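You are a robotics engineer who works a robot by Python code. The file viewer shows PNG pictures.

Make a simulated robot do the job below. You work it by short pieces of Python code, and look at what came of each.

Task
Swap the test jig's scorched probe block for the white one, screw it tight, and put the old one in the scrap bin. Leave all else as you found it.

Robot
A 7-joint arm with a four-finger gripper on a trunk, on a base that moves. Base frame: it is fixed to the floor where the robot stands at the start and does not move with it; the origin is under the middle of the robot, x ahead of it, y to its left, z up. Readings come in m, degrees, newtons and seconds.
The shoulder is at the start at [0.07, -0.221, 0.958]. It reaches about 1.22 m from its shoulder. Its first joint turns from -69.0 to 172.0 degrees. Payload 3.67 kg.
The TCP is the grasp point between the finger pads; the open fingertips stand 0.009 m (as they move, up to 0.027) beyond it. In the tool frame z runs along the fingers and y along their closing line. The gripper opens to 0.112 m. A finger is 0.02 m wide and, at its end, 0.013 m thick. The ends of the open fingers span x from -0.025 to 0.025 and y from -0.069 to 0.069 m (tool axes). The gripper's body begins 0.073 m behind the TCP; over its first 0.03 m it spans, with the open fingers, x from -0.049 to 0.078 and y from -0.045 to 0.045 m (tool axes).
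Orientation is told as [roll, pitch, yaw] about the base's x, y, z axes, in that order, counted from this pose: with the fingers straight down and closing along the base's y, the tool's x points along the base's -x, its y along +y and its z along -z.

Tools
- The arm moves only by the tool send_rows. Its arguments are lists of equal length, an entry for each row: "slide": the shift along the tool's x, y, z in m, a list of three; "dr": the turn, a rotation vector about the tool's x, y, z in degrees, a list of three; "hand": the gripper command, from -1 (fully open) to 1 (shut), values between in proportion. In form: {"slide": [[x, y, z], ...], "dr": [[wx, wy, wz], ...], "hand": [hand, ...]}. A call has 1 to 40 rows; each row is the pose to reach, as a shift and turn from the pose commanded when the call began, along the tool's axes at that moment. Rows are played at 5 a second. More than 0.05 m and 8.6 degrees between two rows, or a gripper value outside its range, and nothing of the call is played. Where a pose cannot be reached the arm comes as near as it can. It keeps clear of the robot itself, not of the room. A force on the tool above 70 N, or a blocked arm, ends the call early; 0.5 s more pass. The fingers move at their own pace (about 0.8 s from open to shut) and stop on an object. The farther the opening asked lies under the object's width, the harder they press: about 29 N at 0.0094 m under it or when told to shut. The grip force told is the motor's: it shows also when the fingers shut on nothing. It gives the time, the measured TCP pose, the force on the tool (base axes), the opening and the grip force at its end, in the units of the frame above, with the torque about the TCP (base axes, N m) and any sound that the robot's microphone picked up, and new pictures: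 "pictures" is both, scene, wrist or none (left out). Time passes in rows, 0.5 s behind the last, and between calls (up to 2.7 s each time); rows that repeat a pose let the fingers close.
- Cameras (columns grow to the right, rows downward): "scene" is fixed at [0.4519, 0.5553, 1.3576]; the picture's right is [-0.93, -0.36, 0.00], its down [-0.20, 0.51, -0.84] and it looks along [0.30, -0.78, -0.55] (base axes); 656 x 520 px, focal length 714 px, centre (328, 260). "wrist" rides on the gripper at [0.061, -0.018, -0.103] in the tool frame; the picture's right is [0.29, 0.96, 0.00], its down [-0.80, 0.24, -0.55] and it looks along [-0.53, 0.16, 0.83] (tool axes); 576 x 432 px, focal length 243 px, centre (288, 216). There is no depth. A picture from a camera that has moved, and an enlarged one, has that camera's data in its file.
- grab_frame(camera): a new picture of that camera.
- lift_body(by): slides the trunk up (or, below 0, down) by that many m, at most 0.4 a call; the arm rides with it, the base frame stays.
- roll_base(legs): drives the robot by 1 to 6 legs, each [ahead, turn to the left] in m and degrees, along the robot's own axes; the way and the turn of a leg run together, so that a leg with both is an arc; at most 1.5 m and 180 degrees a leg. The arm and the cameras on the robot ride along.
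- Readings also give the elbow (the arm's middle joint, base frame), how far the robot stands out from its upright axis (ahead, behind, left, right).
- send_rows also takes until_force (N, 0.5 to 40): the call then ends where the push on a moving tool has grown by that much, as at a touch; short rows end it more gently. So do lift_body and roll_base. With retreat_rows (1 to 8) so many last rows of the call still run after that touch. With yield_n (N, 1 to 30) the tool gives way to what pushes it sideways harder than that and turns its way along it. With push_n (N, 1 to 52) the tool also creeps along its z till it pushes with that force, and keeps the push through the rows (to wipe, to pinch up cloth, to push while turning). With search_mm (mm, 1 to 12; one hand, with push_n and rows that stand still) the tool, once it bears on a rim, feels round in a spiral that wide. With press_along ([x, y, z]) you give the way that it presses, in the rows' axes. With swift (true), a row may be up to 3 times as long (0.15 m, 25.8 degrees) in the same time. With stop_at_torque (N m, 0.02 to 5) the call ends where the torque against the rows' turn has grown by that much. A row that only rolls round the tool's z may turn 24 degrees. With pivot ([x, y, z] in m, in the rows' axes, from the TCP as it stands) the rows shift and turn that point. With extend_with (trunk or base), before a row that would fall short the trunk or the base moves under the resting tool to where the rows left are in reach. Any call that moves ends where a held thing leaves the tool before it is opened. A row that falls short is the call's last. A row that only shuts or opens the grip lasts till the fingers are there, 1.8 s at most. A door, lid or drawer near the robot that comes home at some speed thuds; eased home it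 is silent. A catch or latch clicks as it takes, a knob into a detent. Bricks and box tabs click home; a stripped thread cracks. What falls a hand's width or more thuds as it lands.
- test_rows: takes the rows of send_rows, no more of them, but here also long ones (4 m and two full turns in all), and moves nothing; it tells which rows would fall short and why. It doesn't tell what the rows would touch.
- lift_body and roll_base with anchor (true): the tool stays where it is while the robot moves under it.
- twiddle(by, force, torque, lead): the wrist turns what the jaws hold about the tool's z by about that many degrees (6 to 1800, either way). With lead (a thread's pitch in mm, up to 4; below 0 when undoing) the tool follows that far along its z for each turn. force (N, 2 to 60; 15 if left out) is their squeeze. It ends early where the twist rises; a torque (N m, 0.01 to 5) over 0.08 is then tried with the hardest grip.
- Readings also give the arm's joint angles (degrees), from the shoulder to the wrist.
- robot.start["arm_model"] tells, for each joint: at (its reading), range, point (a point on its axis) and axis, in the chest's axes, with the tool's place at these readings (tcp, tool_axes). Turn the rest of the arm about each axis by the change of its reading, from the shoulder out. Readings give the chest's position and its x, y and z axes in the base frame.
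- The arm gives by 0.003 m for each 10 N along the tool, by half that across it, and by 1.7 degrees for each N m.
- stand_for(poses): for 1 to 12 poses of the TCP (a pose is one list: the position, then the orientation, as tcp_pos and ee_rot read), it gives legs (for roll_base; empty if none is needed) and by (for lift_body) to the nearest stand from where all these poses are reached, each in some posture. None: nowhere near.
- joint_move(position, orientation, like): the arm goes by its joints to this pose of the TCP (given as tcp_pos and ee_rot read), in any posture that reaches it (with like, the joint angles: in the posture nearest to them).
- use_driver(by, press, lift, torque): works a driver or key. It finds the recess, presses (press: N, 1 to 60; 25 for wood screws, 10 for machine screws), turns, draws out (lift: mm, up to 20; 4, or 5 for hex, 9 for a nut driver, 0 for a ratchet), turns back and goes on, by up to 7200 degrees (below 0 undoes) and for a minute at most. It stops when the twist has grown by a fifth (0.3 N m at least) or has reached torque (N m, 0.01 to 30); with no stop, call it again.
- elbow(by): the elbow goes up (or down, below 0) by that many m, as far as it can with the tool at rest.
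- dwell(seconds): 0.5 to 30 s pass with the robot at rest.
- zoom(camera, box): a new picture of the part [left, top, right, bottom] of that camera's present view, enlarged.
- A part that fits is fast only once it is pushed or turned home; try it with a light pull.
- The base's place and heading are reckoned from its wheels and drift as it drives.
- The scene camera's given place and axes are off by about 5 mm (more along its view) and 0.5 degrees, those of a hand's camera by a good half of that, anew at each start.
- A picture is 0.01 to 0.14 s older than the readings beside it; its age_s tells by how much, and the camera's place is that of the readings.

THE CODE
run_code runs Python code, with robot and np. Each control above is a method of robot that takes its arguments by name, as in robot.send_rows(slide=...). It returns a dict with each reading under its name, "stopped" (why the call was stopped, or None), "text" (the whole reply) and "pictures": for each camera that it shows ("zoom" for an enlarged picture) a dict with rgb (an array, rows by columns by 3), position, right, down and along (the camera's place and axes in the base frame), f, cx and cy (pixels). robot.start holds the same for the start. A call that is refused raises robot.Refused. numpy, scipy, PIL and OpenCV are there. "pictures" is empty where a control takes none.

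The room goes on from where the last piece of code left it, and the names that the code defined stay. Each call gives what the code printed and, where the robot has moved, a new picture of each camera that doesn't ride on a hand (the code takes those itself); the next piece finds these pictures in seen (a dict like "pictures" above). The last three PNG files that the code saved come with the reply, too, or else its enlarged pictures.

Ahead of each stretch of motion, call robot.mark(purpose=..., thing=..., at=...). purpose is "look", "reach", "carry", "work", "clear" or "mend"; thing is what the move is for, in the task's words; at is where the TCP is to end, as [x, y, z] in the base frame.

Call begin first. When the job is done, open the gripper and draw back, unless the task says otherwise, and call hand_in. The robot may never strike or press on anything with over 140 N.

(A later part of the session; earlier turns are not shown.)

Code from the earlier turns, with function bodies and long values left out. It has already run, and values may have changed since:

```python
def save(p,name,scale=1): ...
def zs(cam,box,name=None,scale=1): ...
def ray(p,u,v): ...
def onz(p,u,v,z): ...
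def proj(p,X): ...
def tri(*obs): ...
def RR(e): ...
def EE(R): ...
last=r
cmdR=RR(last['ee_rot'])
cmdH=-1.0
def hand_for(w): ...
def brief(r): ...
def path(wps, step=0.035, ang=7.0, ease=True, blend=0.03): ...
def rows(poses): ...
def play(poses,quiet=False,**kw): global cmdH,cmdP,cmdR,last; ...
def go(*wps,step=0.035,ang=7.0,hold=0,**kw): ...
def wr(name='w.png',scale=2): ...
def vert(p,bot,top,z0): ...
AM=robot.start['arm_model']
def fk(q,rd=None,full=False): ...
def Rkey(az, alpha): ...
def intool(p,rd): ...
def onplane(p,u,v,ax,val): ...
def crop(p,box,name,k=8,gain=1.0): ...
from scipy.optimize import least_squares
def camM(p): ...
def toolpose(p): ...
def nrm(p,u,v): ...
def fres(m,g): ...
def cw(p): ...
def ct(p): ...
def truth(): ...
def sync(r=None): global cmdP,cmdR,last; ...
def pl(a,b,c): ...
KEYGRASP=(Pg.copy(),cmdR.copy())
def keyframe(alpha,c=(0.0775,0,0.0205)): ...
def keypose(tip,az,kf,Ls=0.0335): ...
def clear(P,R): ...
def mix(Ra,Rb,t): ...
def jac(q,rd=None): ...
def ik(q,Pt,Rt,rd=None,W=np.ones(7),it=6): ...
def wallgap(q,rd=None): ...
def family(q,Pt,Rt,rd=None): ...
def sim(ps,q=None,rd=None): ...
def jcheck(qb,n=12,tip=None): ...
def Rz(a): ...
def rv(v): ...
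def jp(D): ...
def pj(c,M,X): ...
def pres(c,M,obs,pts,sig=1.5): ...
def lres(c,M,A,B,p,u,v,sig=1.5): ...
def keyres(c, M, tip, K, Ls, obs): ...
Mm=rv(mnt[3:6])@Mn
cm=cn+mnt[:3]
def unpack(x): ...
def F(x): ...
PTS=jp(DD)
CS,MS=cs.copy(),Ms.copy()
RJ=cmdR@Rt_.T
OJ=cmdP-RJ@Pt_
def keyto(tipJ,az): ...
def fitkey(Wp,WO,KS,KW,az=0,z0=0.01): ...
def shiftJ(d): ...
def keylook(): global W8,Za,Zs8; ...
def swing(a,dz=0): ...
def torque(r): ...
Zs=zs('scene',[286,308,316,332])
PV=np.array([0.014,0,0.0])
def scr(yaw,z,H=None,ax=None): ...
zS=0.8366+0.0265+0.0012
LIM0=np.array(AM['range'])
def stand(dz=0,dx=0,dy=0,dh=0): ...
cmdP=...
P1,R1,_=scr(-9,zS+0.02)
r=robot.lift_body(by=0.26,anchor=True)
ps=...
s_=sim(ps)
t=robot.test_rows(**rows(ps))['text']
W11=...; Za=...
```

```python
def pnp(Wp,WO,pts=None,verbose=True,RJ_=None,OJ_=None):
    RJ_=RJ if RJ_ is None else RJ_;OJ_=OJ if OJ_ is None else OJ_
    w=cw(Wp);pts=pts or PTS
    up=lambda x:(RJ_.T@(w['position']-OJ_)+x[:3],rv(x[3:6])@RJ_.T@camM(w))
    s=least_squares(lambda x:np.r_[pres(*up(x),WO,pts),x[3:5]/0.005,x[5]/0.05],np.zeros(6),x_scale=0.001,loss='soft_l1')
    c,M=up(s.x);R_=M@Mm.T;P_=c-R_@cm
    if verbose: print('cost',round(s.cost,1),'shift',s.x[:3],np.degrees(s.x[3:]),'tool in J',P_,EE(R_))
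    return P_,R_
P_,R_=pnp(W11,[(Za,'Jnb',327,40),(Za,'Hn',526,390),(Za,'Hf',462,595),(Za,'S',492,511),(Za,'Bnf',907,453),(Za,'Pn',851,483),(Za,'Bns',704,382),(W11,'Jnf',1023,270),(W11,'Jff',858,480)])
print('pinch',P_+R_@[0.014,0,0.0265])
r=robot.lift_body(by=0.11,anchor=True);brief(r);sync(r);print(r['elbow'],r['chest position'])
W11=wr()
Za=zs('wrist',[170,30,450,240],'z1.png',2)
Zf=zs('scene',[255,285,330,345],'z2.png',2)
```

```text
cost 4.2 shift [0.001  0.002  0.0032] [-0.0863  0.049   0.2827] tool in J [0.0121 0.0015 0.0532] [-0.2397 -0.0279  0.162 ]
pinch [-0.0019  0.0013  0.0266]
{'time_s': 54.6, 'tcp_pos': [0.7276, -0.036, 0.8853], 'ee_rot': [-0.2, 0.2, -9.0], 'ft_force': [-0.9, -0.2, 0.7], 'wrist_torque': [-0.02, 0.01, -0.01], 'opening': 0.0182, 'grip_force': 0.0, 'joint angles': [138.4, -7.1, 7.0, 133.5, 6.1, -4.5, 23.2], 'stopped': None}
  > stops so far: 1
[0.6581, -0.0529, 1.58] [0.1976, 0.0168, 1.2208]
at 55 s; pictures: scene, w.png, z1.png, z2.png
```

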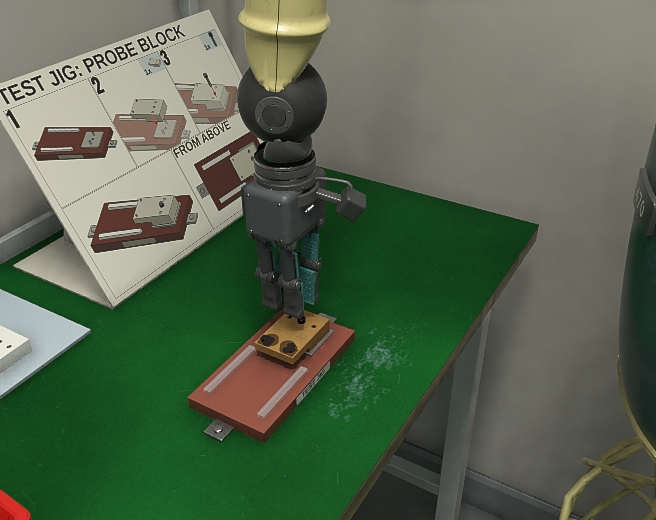

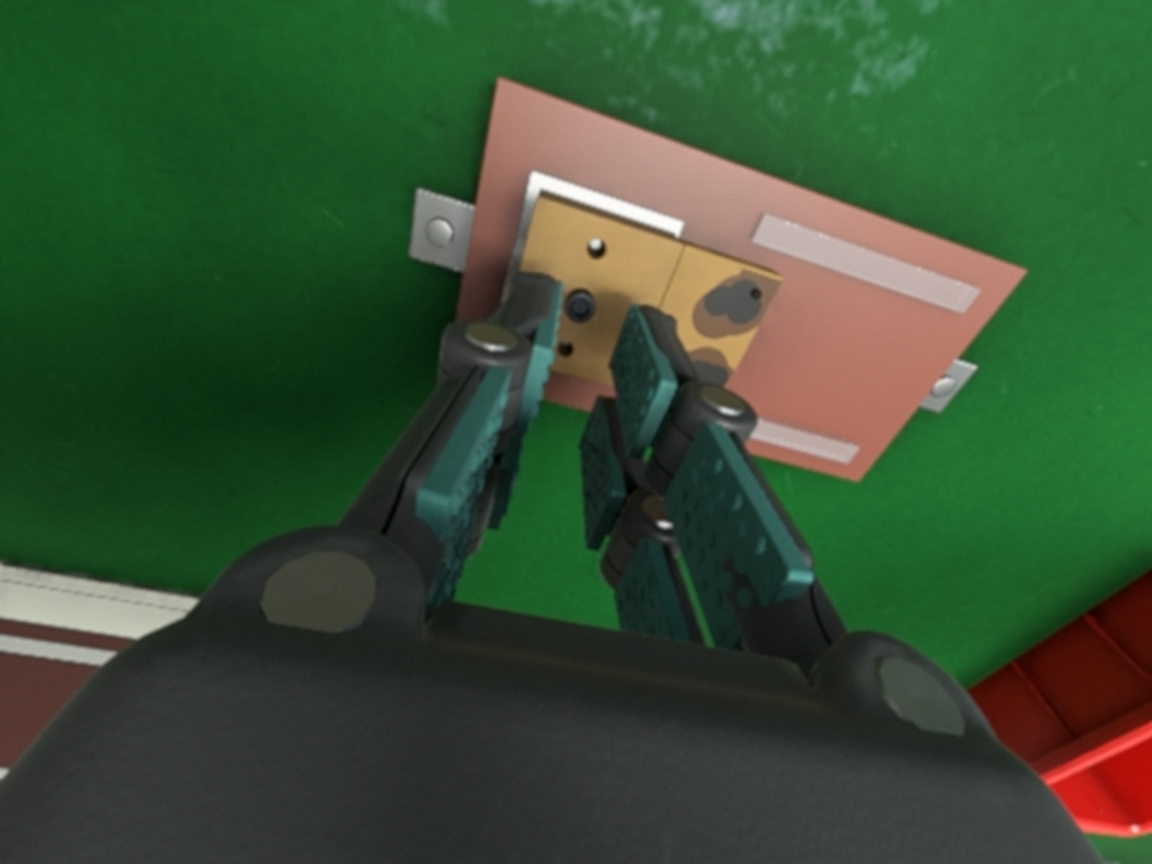

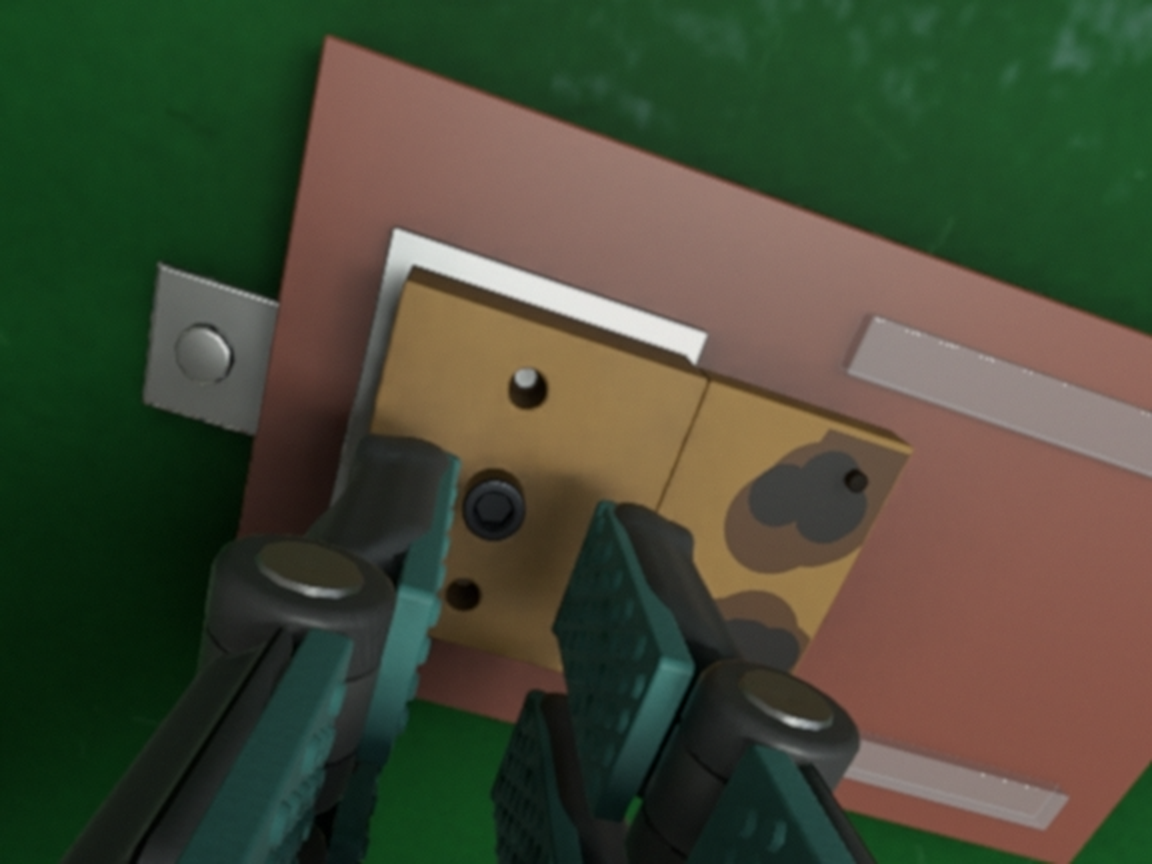

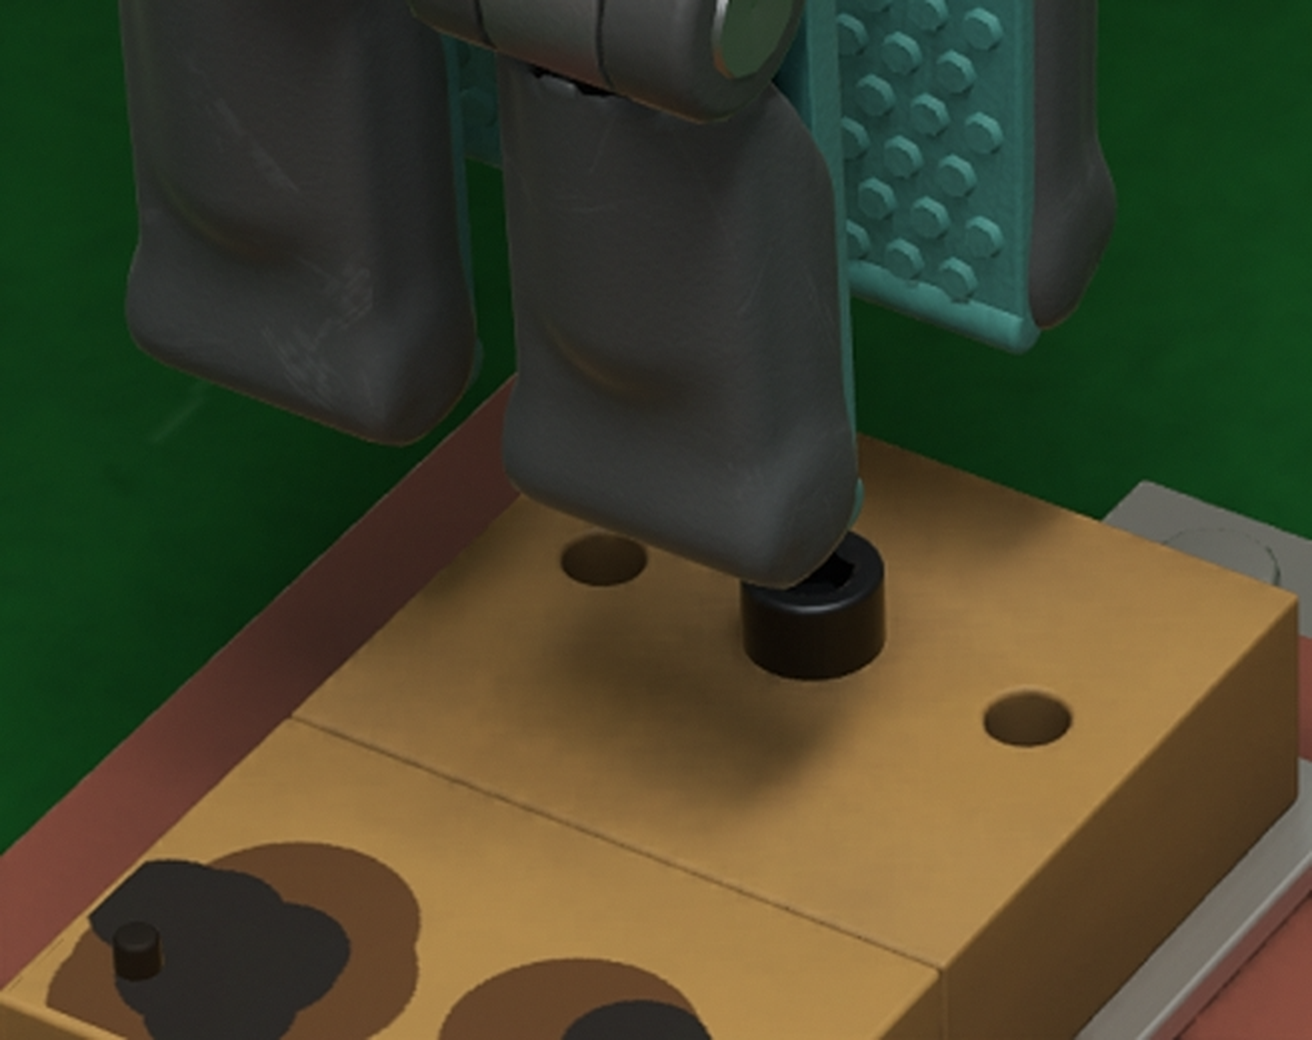

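```python
P_,R_=pnp(W11,[(Za,'Jnb',327,34),(Za,'Hn',528,387),(Za,'Hf',463,595),(Za,'S',493.5,510),(Za,'Bnf',913,452),(Za,'Pn',856,482),(Za,'Bns',708,379),(W11,'Jnf',1027,270),(W11,'Jff',861,482)])
print('pinch',P_+R_@[0.014,0,0.0265])
def sJ(p):
    q=dict(p);q['position']=CS;q['right'],q['down'],q['along']=MS.T;return q
def wJ(p,P_,R_):
    q=dict(p);q['position']=P_+R_@cm;q['right'],q['down'],q['along']=(R_@Mm).T;return q
X,e=tri((sJ(Zf),1022/2,350/2),(wJ(Za,P_,R_),458/2,458/2));print(X,e,R_.T@(X-P_))
print(proj(sJ(Zf),P_+R_@[0.025,-0.0095,0.0265])*2)
print(robot.test_rows(slide=[[0,0,0]]*9,dr=[[0,0,-20*k] for k in range(1,10)],hand=[0.7]*9,pivot=[0.014,0,0])['text'])
```

```text
cost 5.4 shift [ 0.0012 -0.0006  0.0023] [-0.0947  0.1703  0.2991] tool in J [0.0129 0.0015 0.0516] [-0.2563  0.1227  0.2246]
pinch [-0.0011  0.0013  0.0251]
[-0.0114 -0.0085  0.0235] [0.0003463614951987698, 0.0003463614951987519] [ 0.0243 -0.0098  0.0282]
[1022.8721  334.084 ]
every row is in reach
at 55 s; pictures: scene
```

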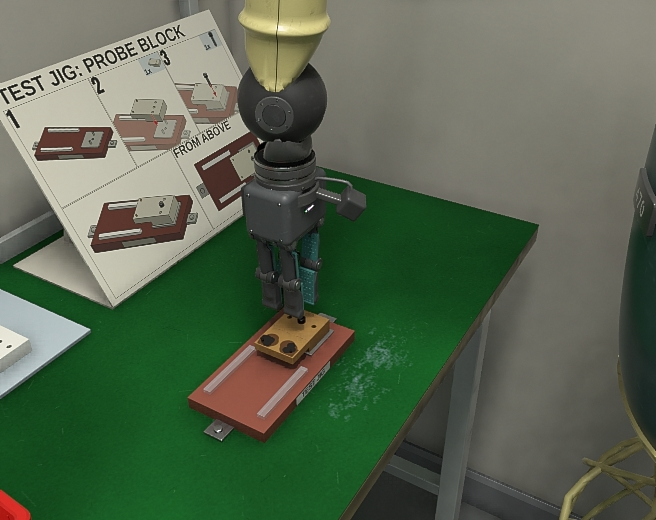

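```python
RJ=Rz(-9.2);OJ=cmdP-RJ@P_;print(OJ)
SAX=OJ[:2].copy();zS=OJ[2]+0.0296
go(scr(-9,zS,hand_for(0.018)),step=0.012)
Za=zs('wrist',[230,110,370,215]);crop(Za,(0,0,576,432),'z1.png',2,1.5)
HG=hand_for(0.004);HO=hand_for(0.017)
r=play([(cmdP,cmdR,HG)]*2)
Za=zs('wrist',[230,110,370,215]);crop(Za,(0,0,576,432),'z2.png',2,1.5)
Zf=zs('scene',[255,285,330,345],'z3.png',2)
```

```text
[ 0.7147 -0.0325  0.8345]
{'time_s': 55.8, 'tcp_pos': [0.7278, -0.0369, 0.8653], 'ee_rot': [0.3, 0.0, -8.8], 'ft_force': [0.0, -0.8, 0.0], 'wrist_torque': [-0.01, -0.05, 0.0], 'opening': 0.0182, 'grip_force': 0.0, 'joint angles': [135.6, -6.6, 6.6, 133.0, 5.8, -2.2, 22.8], 'stopped': None}
  > joints allow a turn about the tool's z of: [150.0, -280.0]
  > stops so far: 1
{'time_s': 56.5, 'tcp_pos': [0.728, -0.037, 0.8649], 'ee_rot': [0.3, 0.1, -8.8], 'ft_force': [-0.9, 1.1, 0.2], 'wrist_torque': [-0.03, -0.01, -0.03], 'opening': 0.01, 'grip_force': 15.9, 'joint angles': [135.6, -6.6, 6.6, 132.9, 5.8, -2.2, 22.8], 'stopped': None}
  > mean force: [-0.43, 0.56, 0.47]
  > joints allow a turn about the tool's z of: [150.0, -280.0]
  > stops so far: 1
at 57 s; pictures: scene, z1.png, z2.png, z3.png
```

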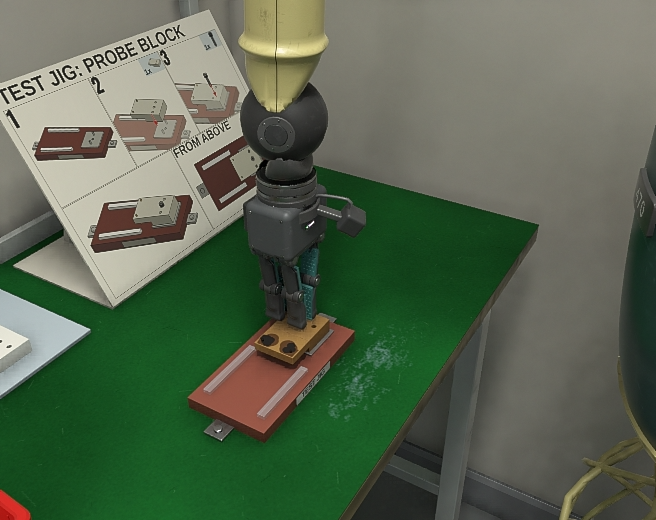

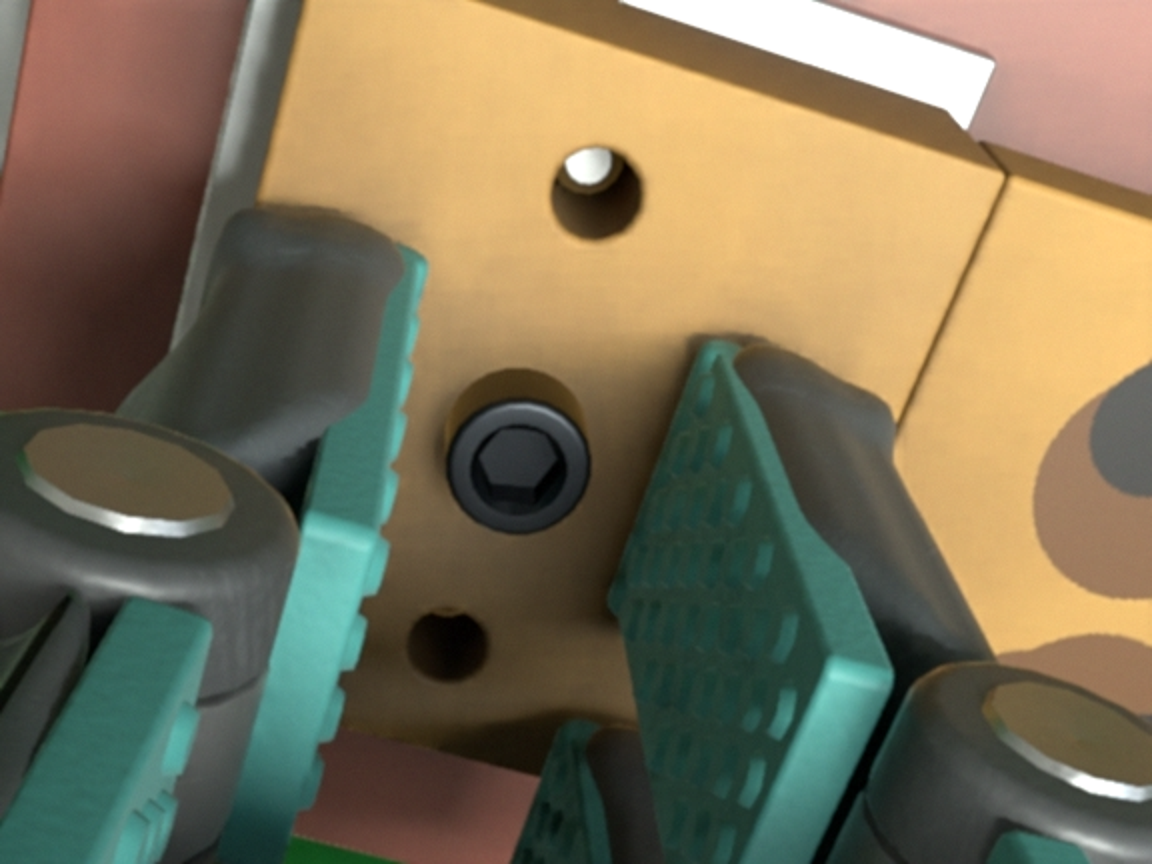

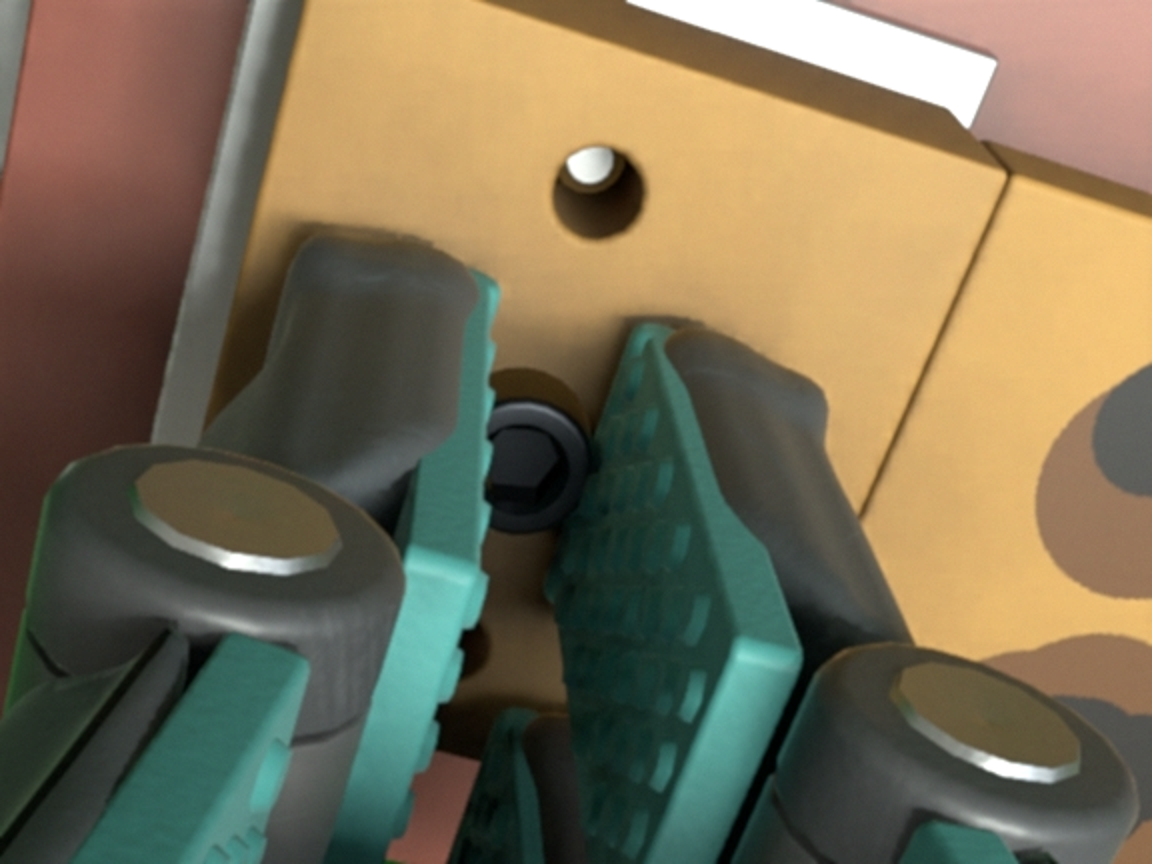

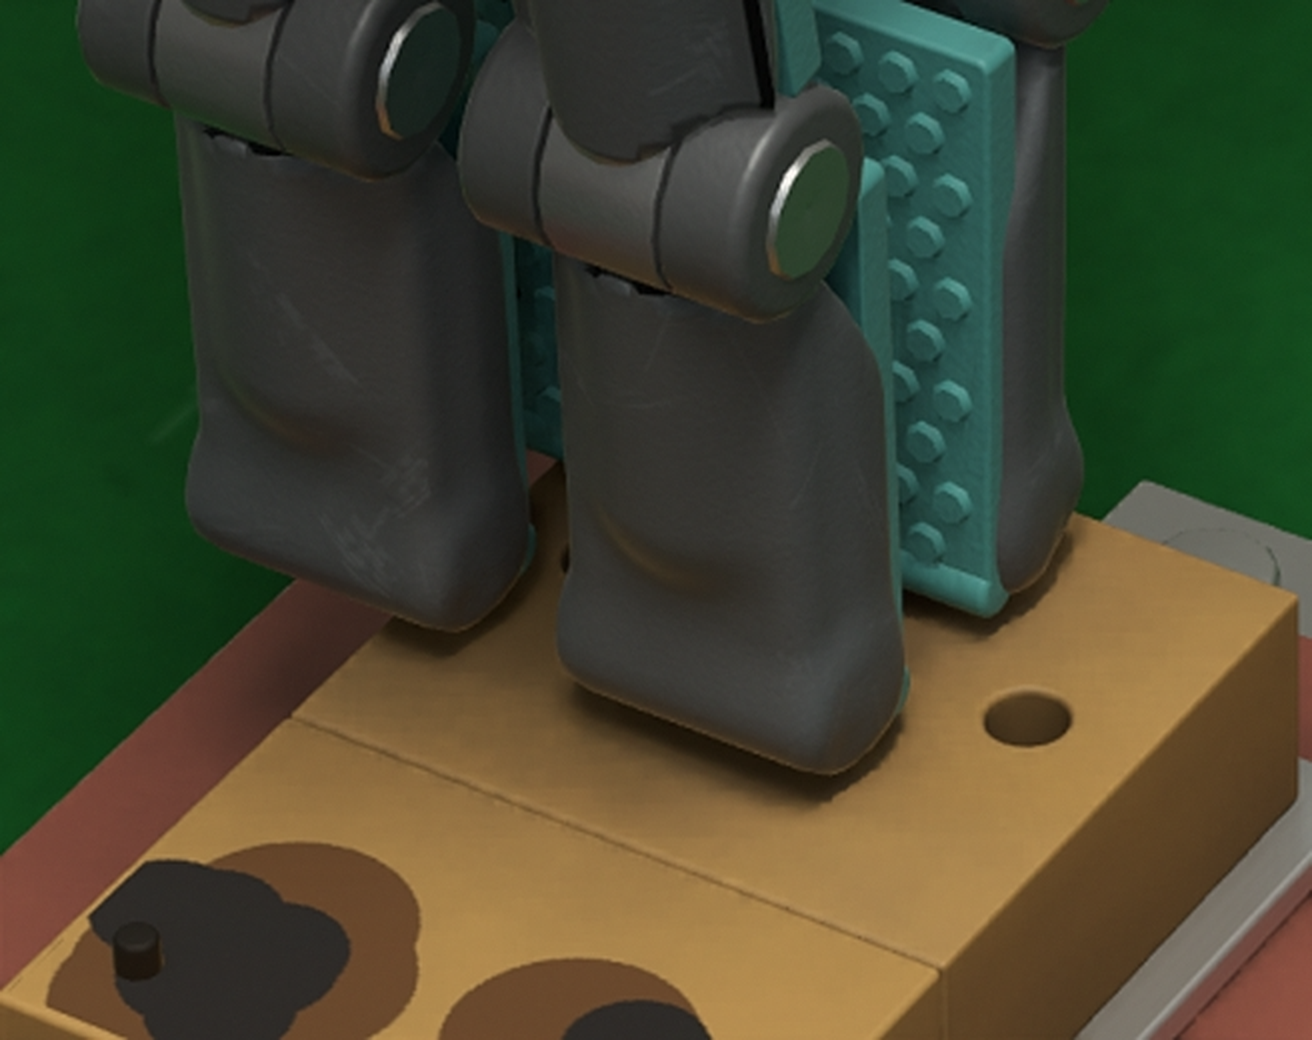

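```python
YAW=-9.0
def turn(by,H,dz=0.0,rate=20,pre=0,dxy=(0,0),**kw):
    global cmdP,cmdR,cmdH,last,YAW
    n=int(np.ceil(abs(by)/rate))+1;wt=np.ones(n);wt[0]=wt[-1]=0.5;t=np.r_[np.zeros(pre),np.cumsum(wt)/wt.sum()]
    d=np.array([dxy[0],dxy[1],dz]);dT=cmdR.T@d
    if dxy==(0,0): dT=np.array([0,0,-dz])
    r=robot.send_rows(slide=[(dT*x).tolist() for x in t],dr=[[0,0,float(-by*x)] for x in t],hand=[H]*len(t),pivot=PV.tolist(),**kw);last=r
    c=cmdP+cmdR@PV+d;cmdR=cmdR@Rz(-by);cmdP=c-cmdR@PV;cmdH=H;YAW+=by
    if r['stopped']:
        y0=EE(cmdR)[2];sync(r);dy=(EE(cmdR)[2]-y0)%360;YAW+=dy if by<0 else dy-360
    ex=[l for l in r['text'].split('\n') if l.split(':')[0] not in ['time_s','tcp_pos','ee_rot','ft_force','wrist_torque','opening','grip_force','joint angles','elbow','trunk travel left (down, up)','robot x, y, heading','stands out','chest position','chest axes','stops so far']]
    print(r['time_s'],'yaw',round(YAW),r['ee_rot'],'F',r['ft_force'],'M',r['wrist_torque'],r['opening'],r['joint angles'],'elb',r['elbow'],ex)
    return r
robot.mark(purpose='work',thing='screw of the scorched probe block',at=list(scr(141,zS)[0]))
try: r=turn(150,HG,0.0004)
except robot.Refused as e: print('refused',e)
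Za=zs('wrist',[230,110,370,215]);crop(Za,(0,0,576,432),'z1.png',2,1.5)
Zf=zs('scene',[255,285,330,345],'z2.png',2)
```

```text
refused row 1 steps farther than a row can; nothing moved
at 57 s; pictures: scene, z1.png, z2.png
```

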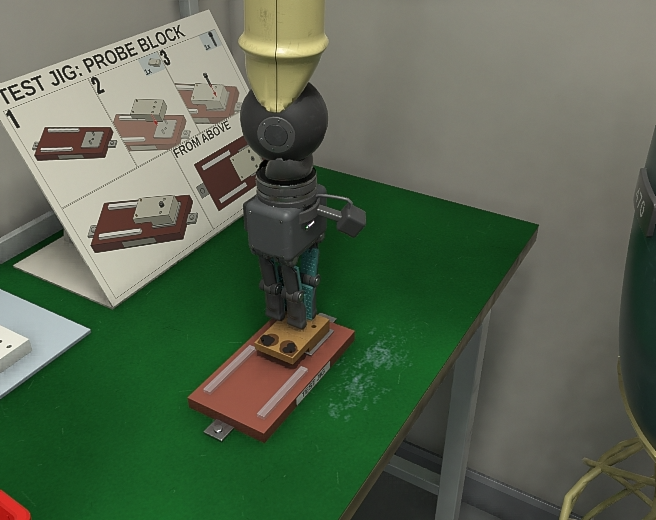

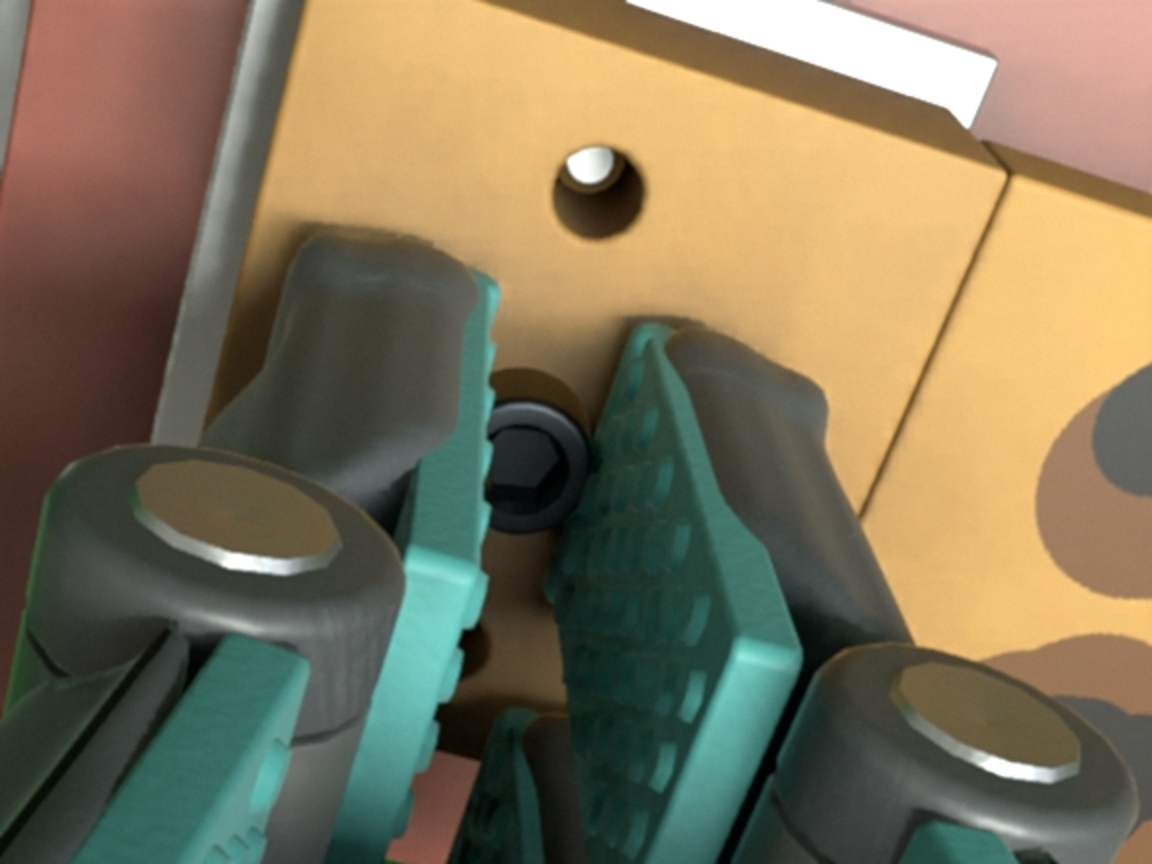

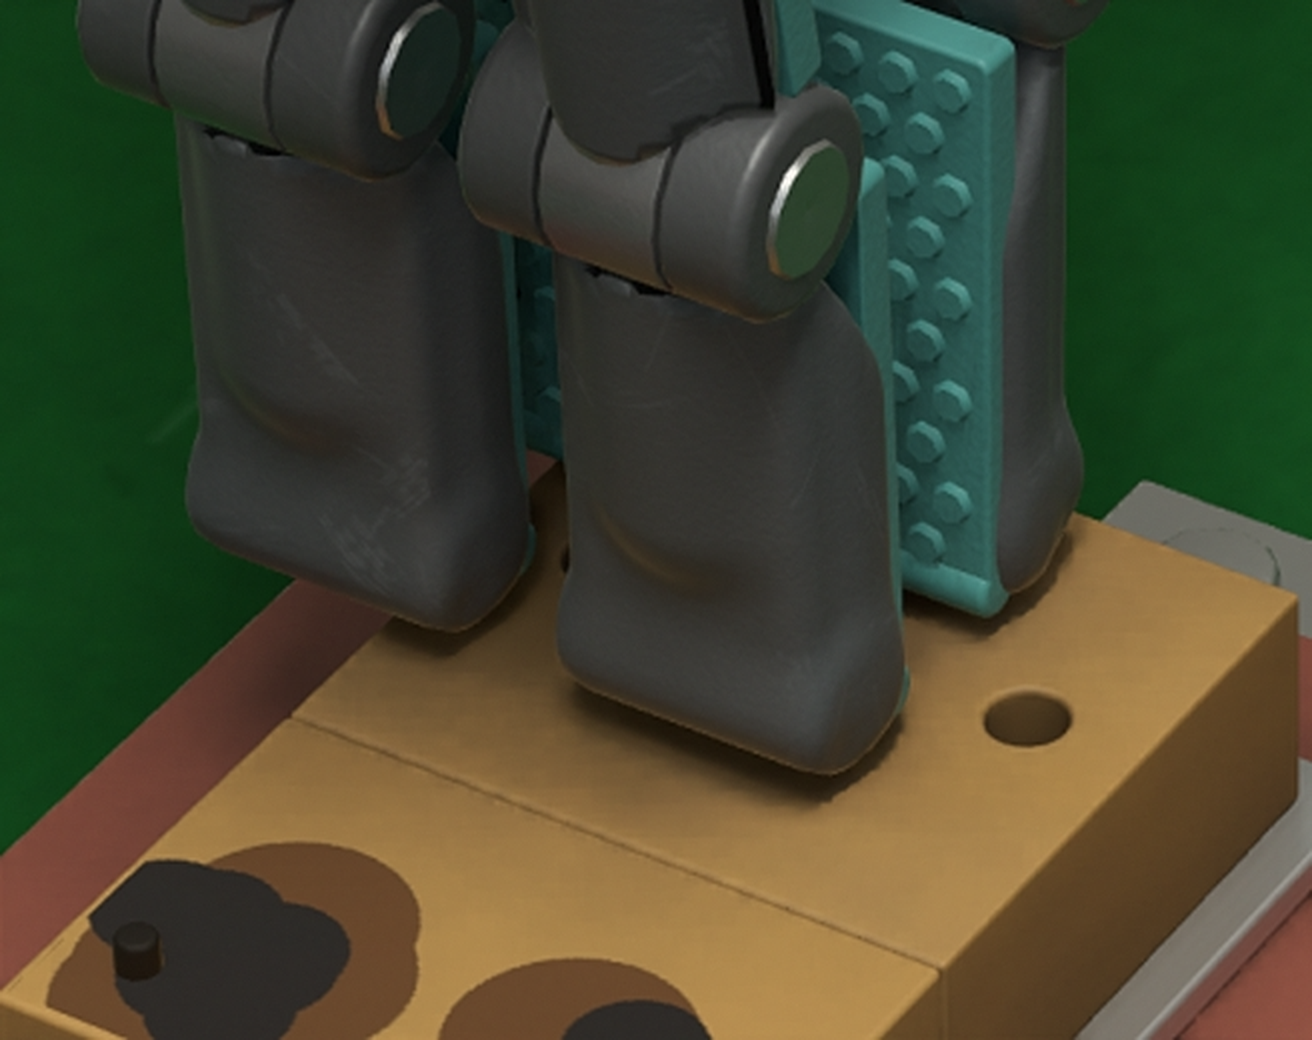

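```python
r=turn(150,HG,0.0004,rate=15,swift=True)
Za=zs('wrist',[230,110,370,215]);crop(Za,(0,0,576,432),'z1.png',2,1.5)
Zf=zs('scene',[255,285,330,345],'z2.png',2)
```

```text
59.3 yaw 141 [-0.4, -0.2, 141.6] F [0.7, 0.1, -0.1] M [0.04, -0.04, -0.02] 0.0091 [136.2, -8.3, 8.5, 135.4, -66.9, 0.3, -52.4] elb [0.6682, -0.0401, 1.5667] ["joints allow a turn about the tool's z of: [360.0, -210.0]"]
at 59 s; pictures: scene, z1.png, z2.png
```

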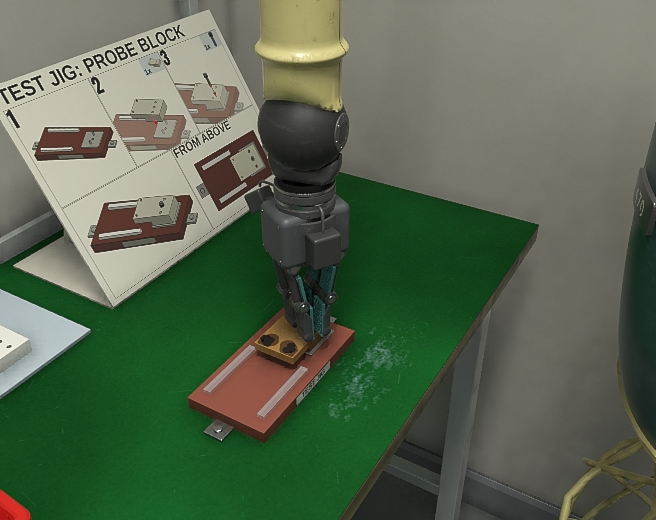

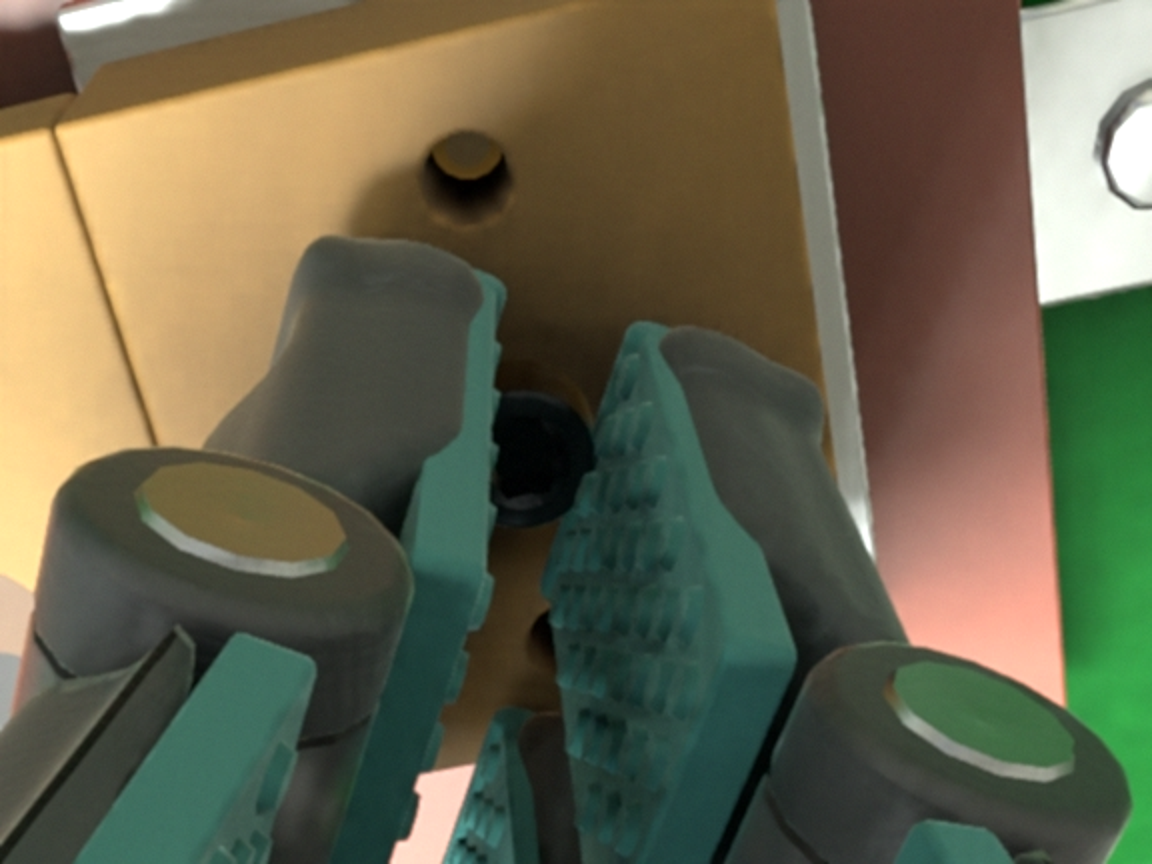

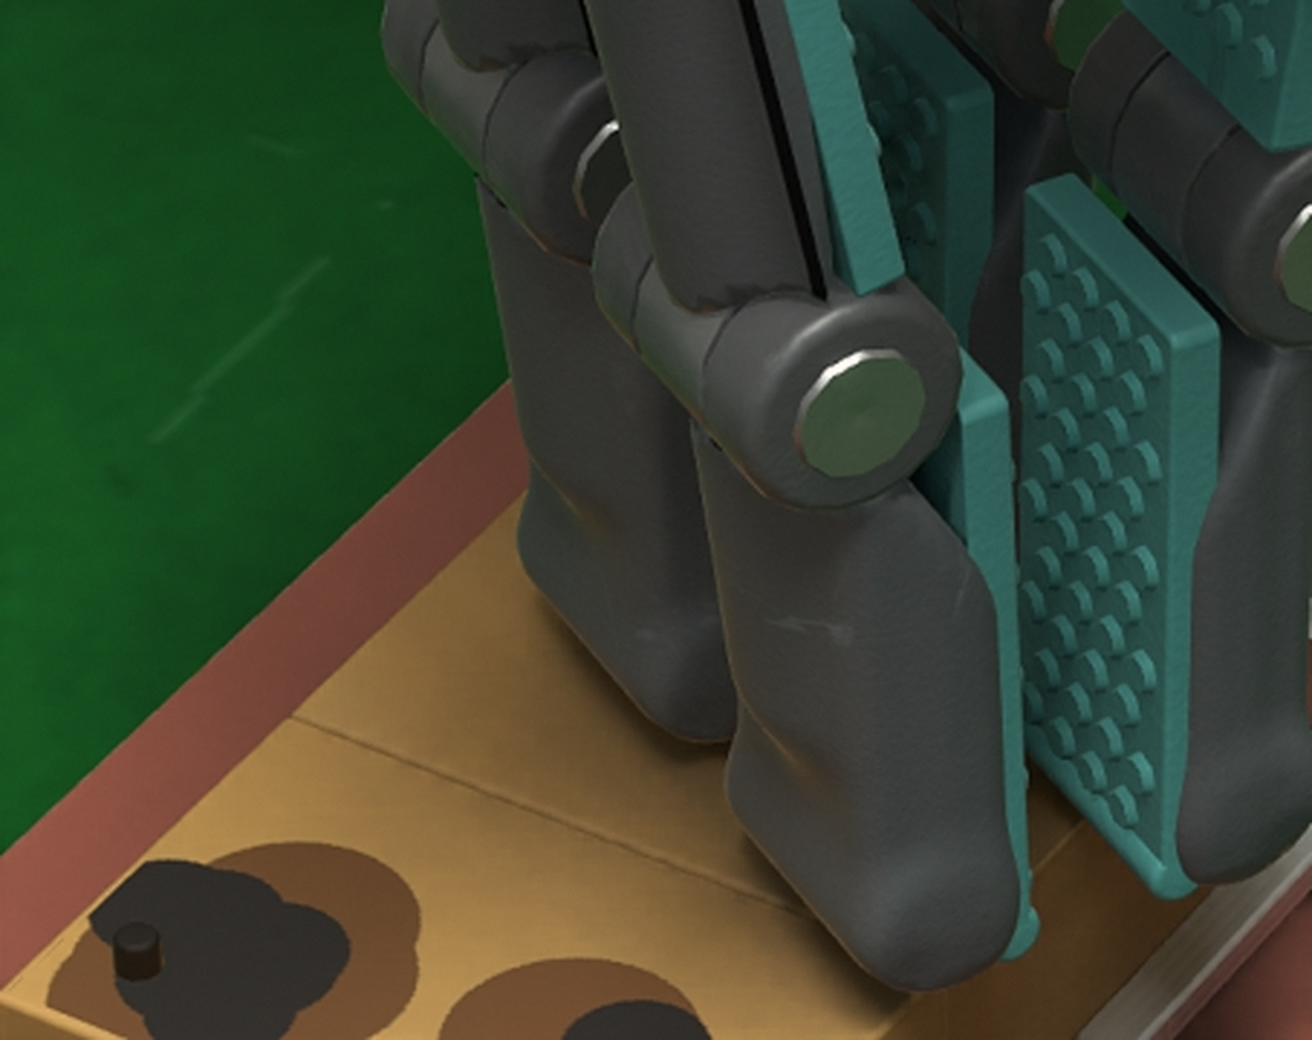

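```python
def tturn(by):
    n=int(np.ceil(abs(by)/20));return robot.test_rows(slide=[[0,0,0]]*n,dr=[[0,0,-by*(k+1)/n] for k in range(n)],hand=[cmdH]*n,pivot=PV.tolist())['text']
t=tturn(150);print(t)
if t.startswith('every'):
    robot.mark(purpose='work',thing='screw of the scorched probe block',at=list(scr(291,zS)[0]))
    r=turn(150,HG,0.0004,rate=18,swift=True)
    Zs=zs('scene',[280,300,322,333]);crop(Zs,(0,0,656,520),'z1.png',1,2)
    t=tturn(-480);print(t)
    if t.startswith('every') and not r['stopped']:
        r=turn(-480,HO,-0.001,rate=24,pre=2,swift=True)
Za=zs('wrist',[230,110,370,215]);crop(Za,(0,0,576,432),'z2.png',2,1.5)
```

```text
every row is in reach
62.2 yaw 291 [0.0, 0.6, -68.7] F [-1.9, 0.4, 1.2] M [0.03, 0.06, 0.03] 0.0091 [135.9, -7.0, 5.3, 134.4, -117.2, 2.1, -155.2] elb [0.6734, -0.0517, 1.5666] ["joints allow a turn about the tool's z of: [90.0, -60.0]"]
Traceback (most recent call last):
  File "code57", line 8, in <module>
    t=tturn(-480);print(t)
  File "code57", line 2, in tturn
    n=int(np.ceil(abs(by)/20));return robot.test_rows(slide=[[0,0,0]]*n,dr=[[0,0,-by*(k+1)/n] for k in range(n)],hand=[cmdH]*n,pivot=PV.tolist())['text']
                                      ~~~~~~~~~~~~~~~^^^^^^^^^^^^^^^^^^^^^^^^^^^^^^^^^^^^^^^^^^^^^^^^^^^^^^^^^^^^^^^^^^^^^^^^^^^^^^^^^^^^^^^^^^^^
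Refused: 420.0 is not a number from -400 to 400
at 62 s; pictures: scene, z1.png
```

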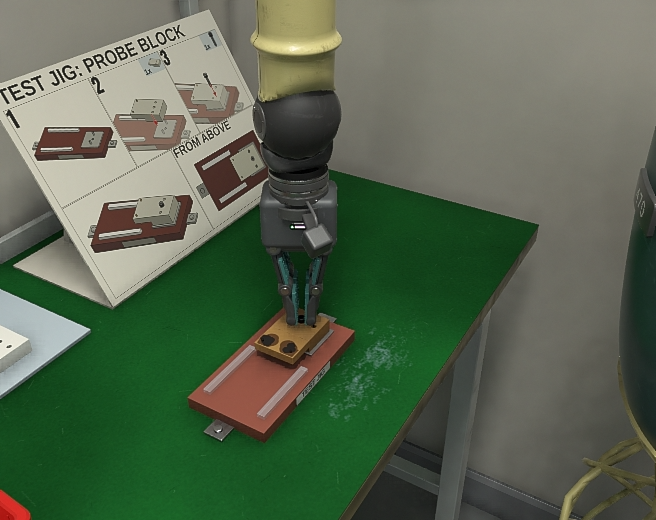

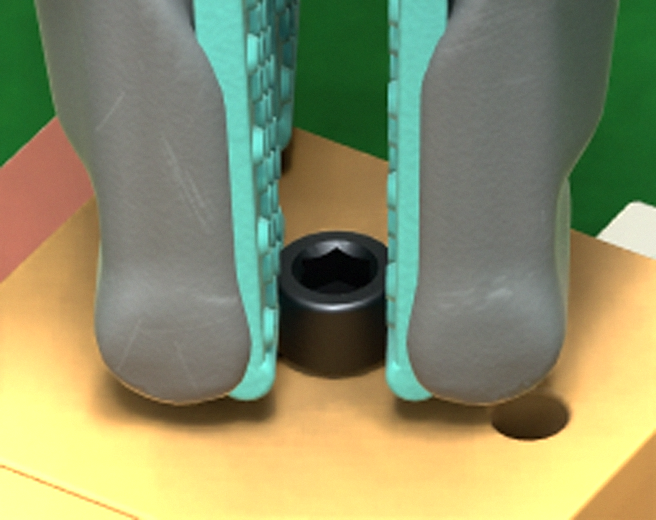

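```python
def headz(p,u,v):
    o,d=ray(sJ(p),u,v);t=(-o[:2]@d[:2])/(d[:2]@d[:2]);return o+t*d
print(headz(Zs,335,268))
t=tturn(-360);print(t)
if t.startswith('every'):
    r=turn(-360,HO,-0.001,rate=24,pre=2,swift=True)
Zs=zs('scene',[280,300,322,333]);crop(Zs,(0,0,656,520),'z1.png',1,2)
Za=zs('wrist',[230,110,370,215]);crop(Za,(0,0,576,432),'z2.png',2,1.5)
```

```text
[0.     0.     0.0071]
every row is in reach
66.6 yaw -69 [0.1, 0.4, -68.8] F [0.6, -0.4, -0.3] M [0.01, 0.01, 0.02] 0.017 [130.2, 18.0, 19.5, 134.4, -92.4, -26.0, 171.5] elb [0.7286, -0.2635, 1.5137] ["joints allow a turn about the tool's z of: [0.0, -360.0]"]
at 67 s; pictures: scene, z1.png, z2.png
```

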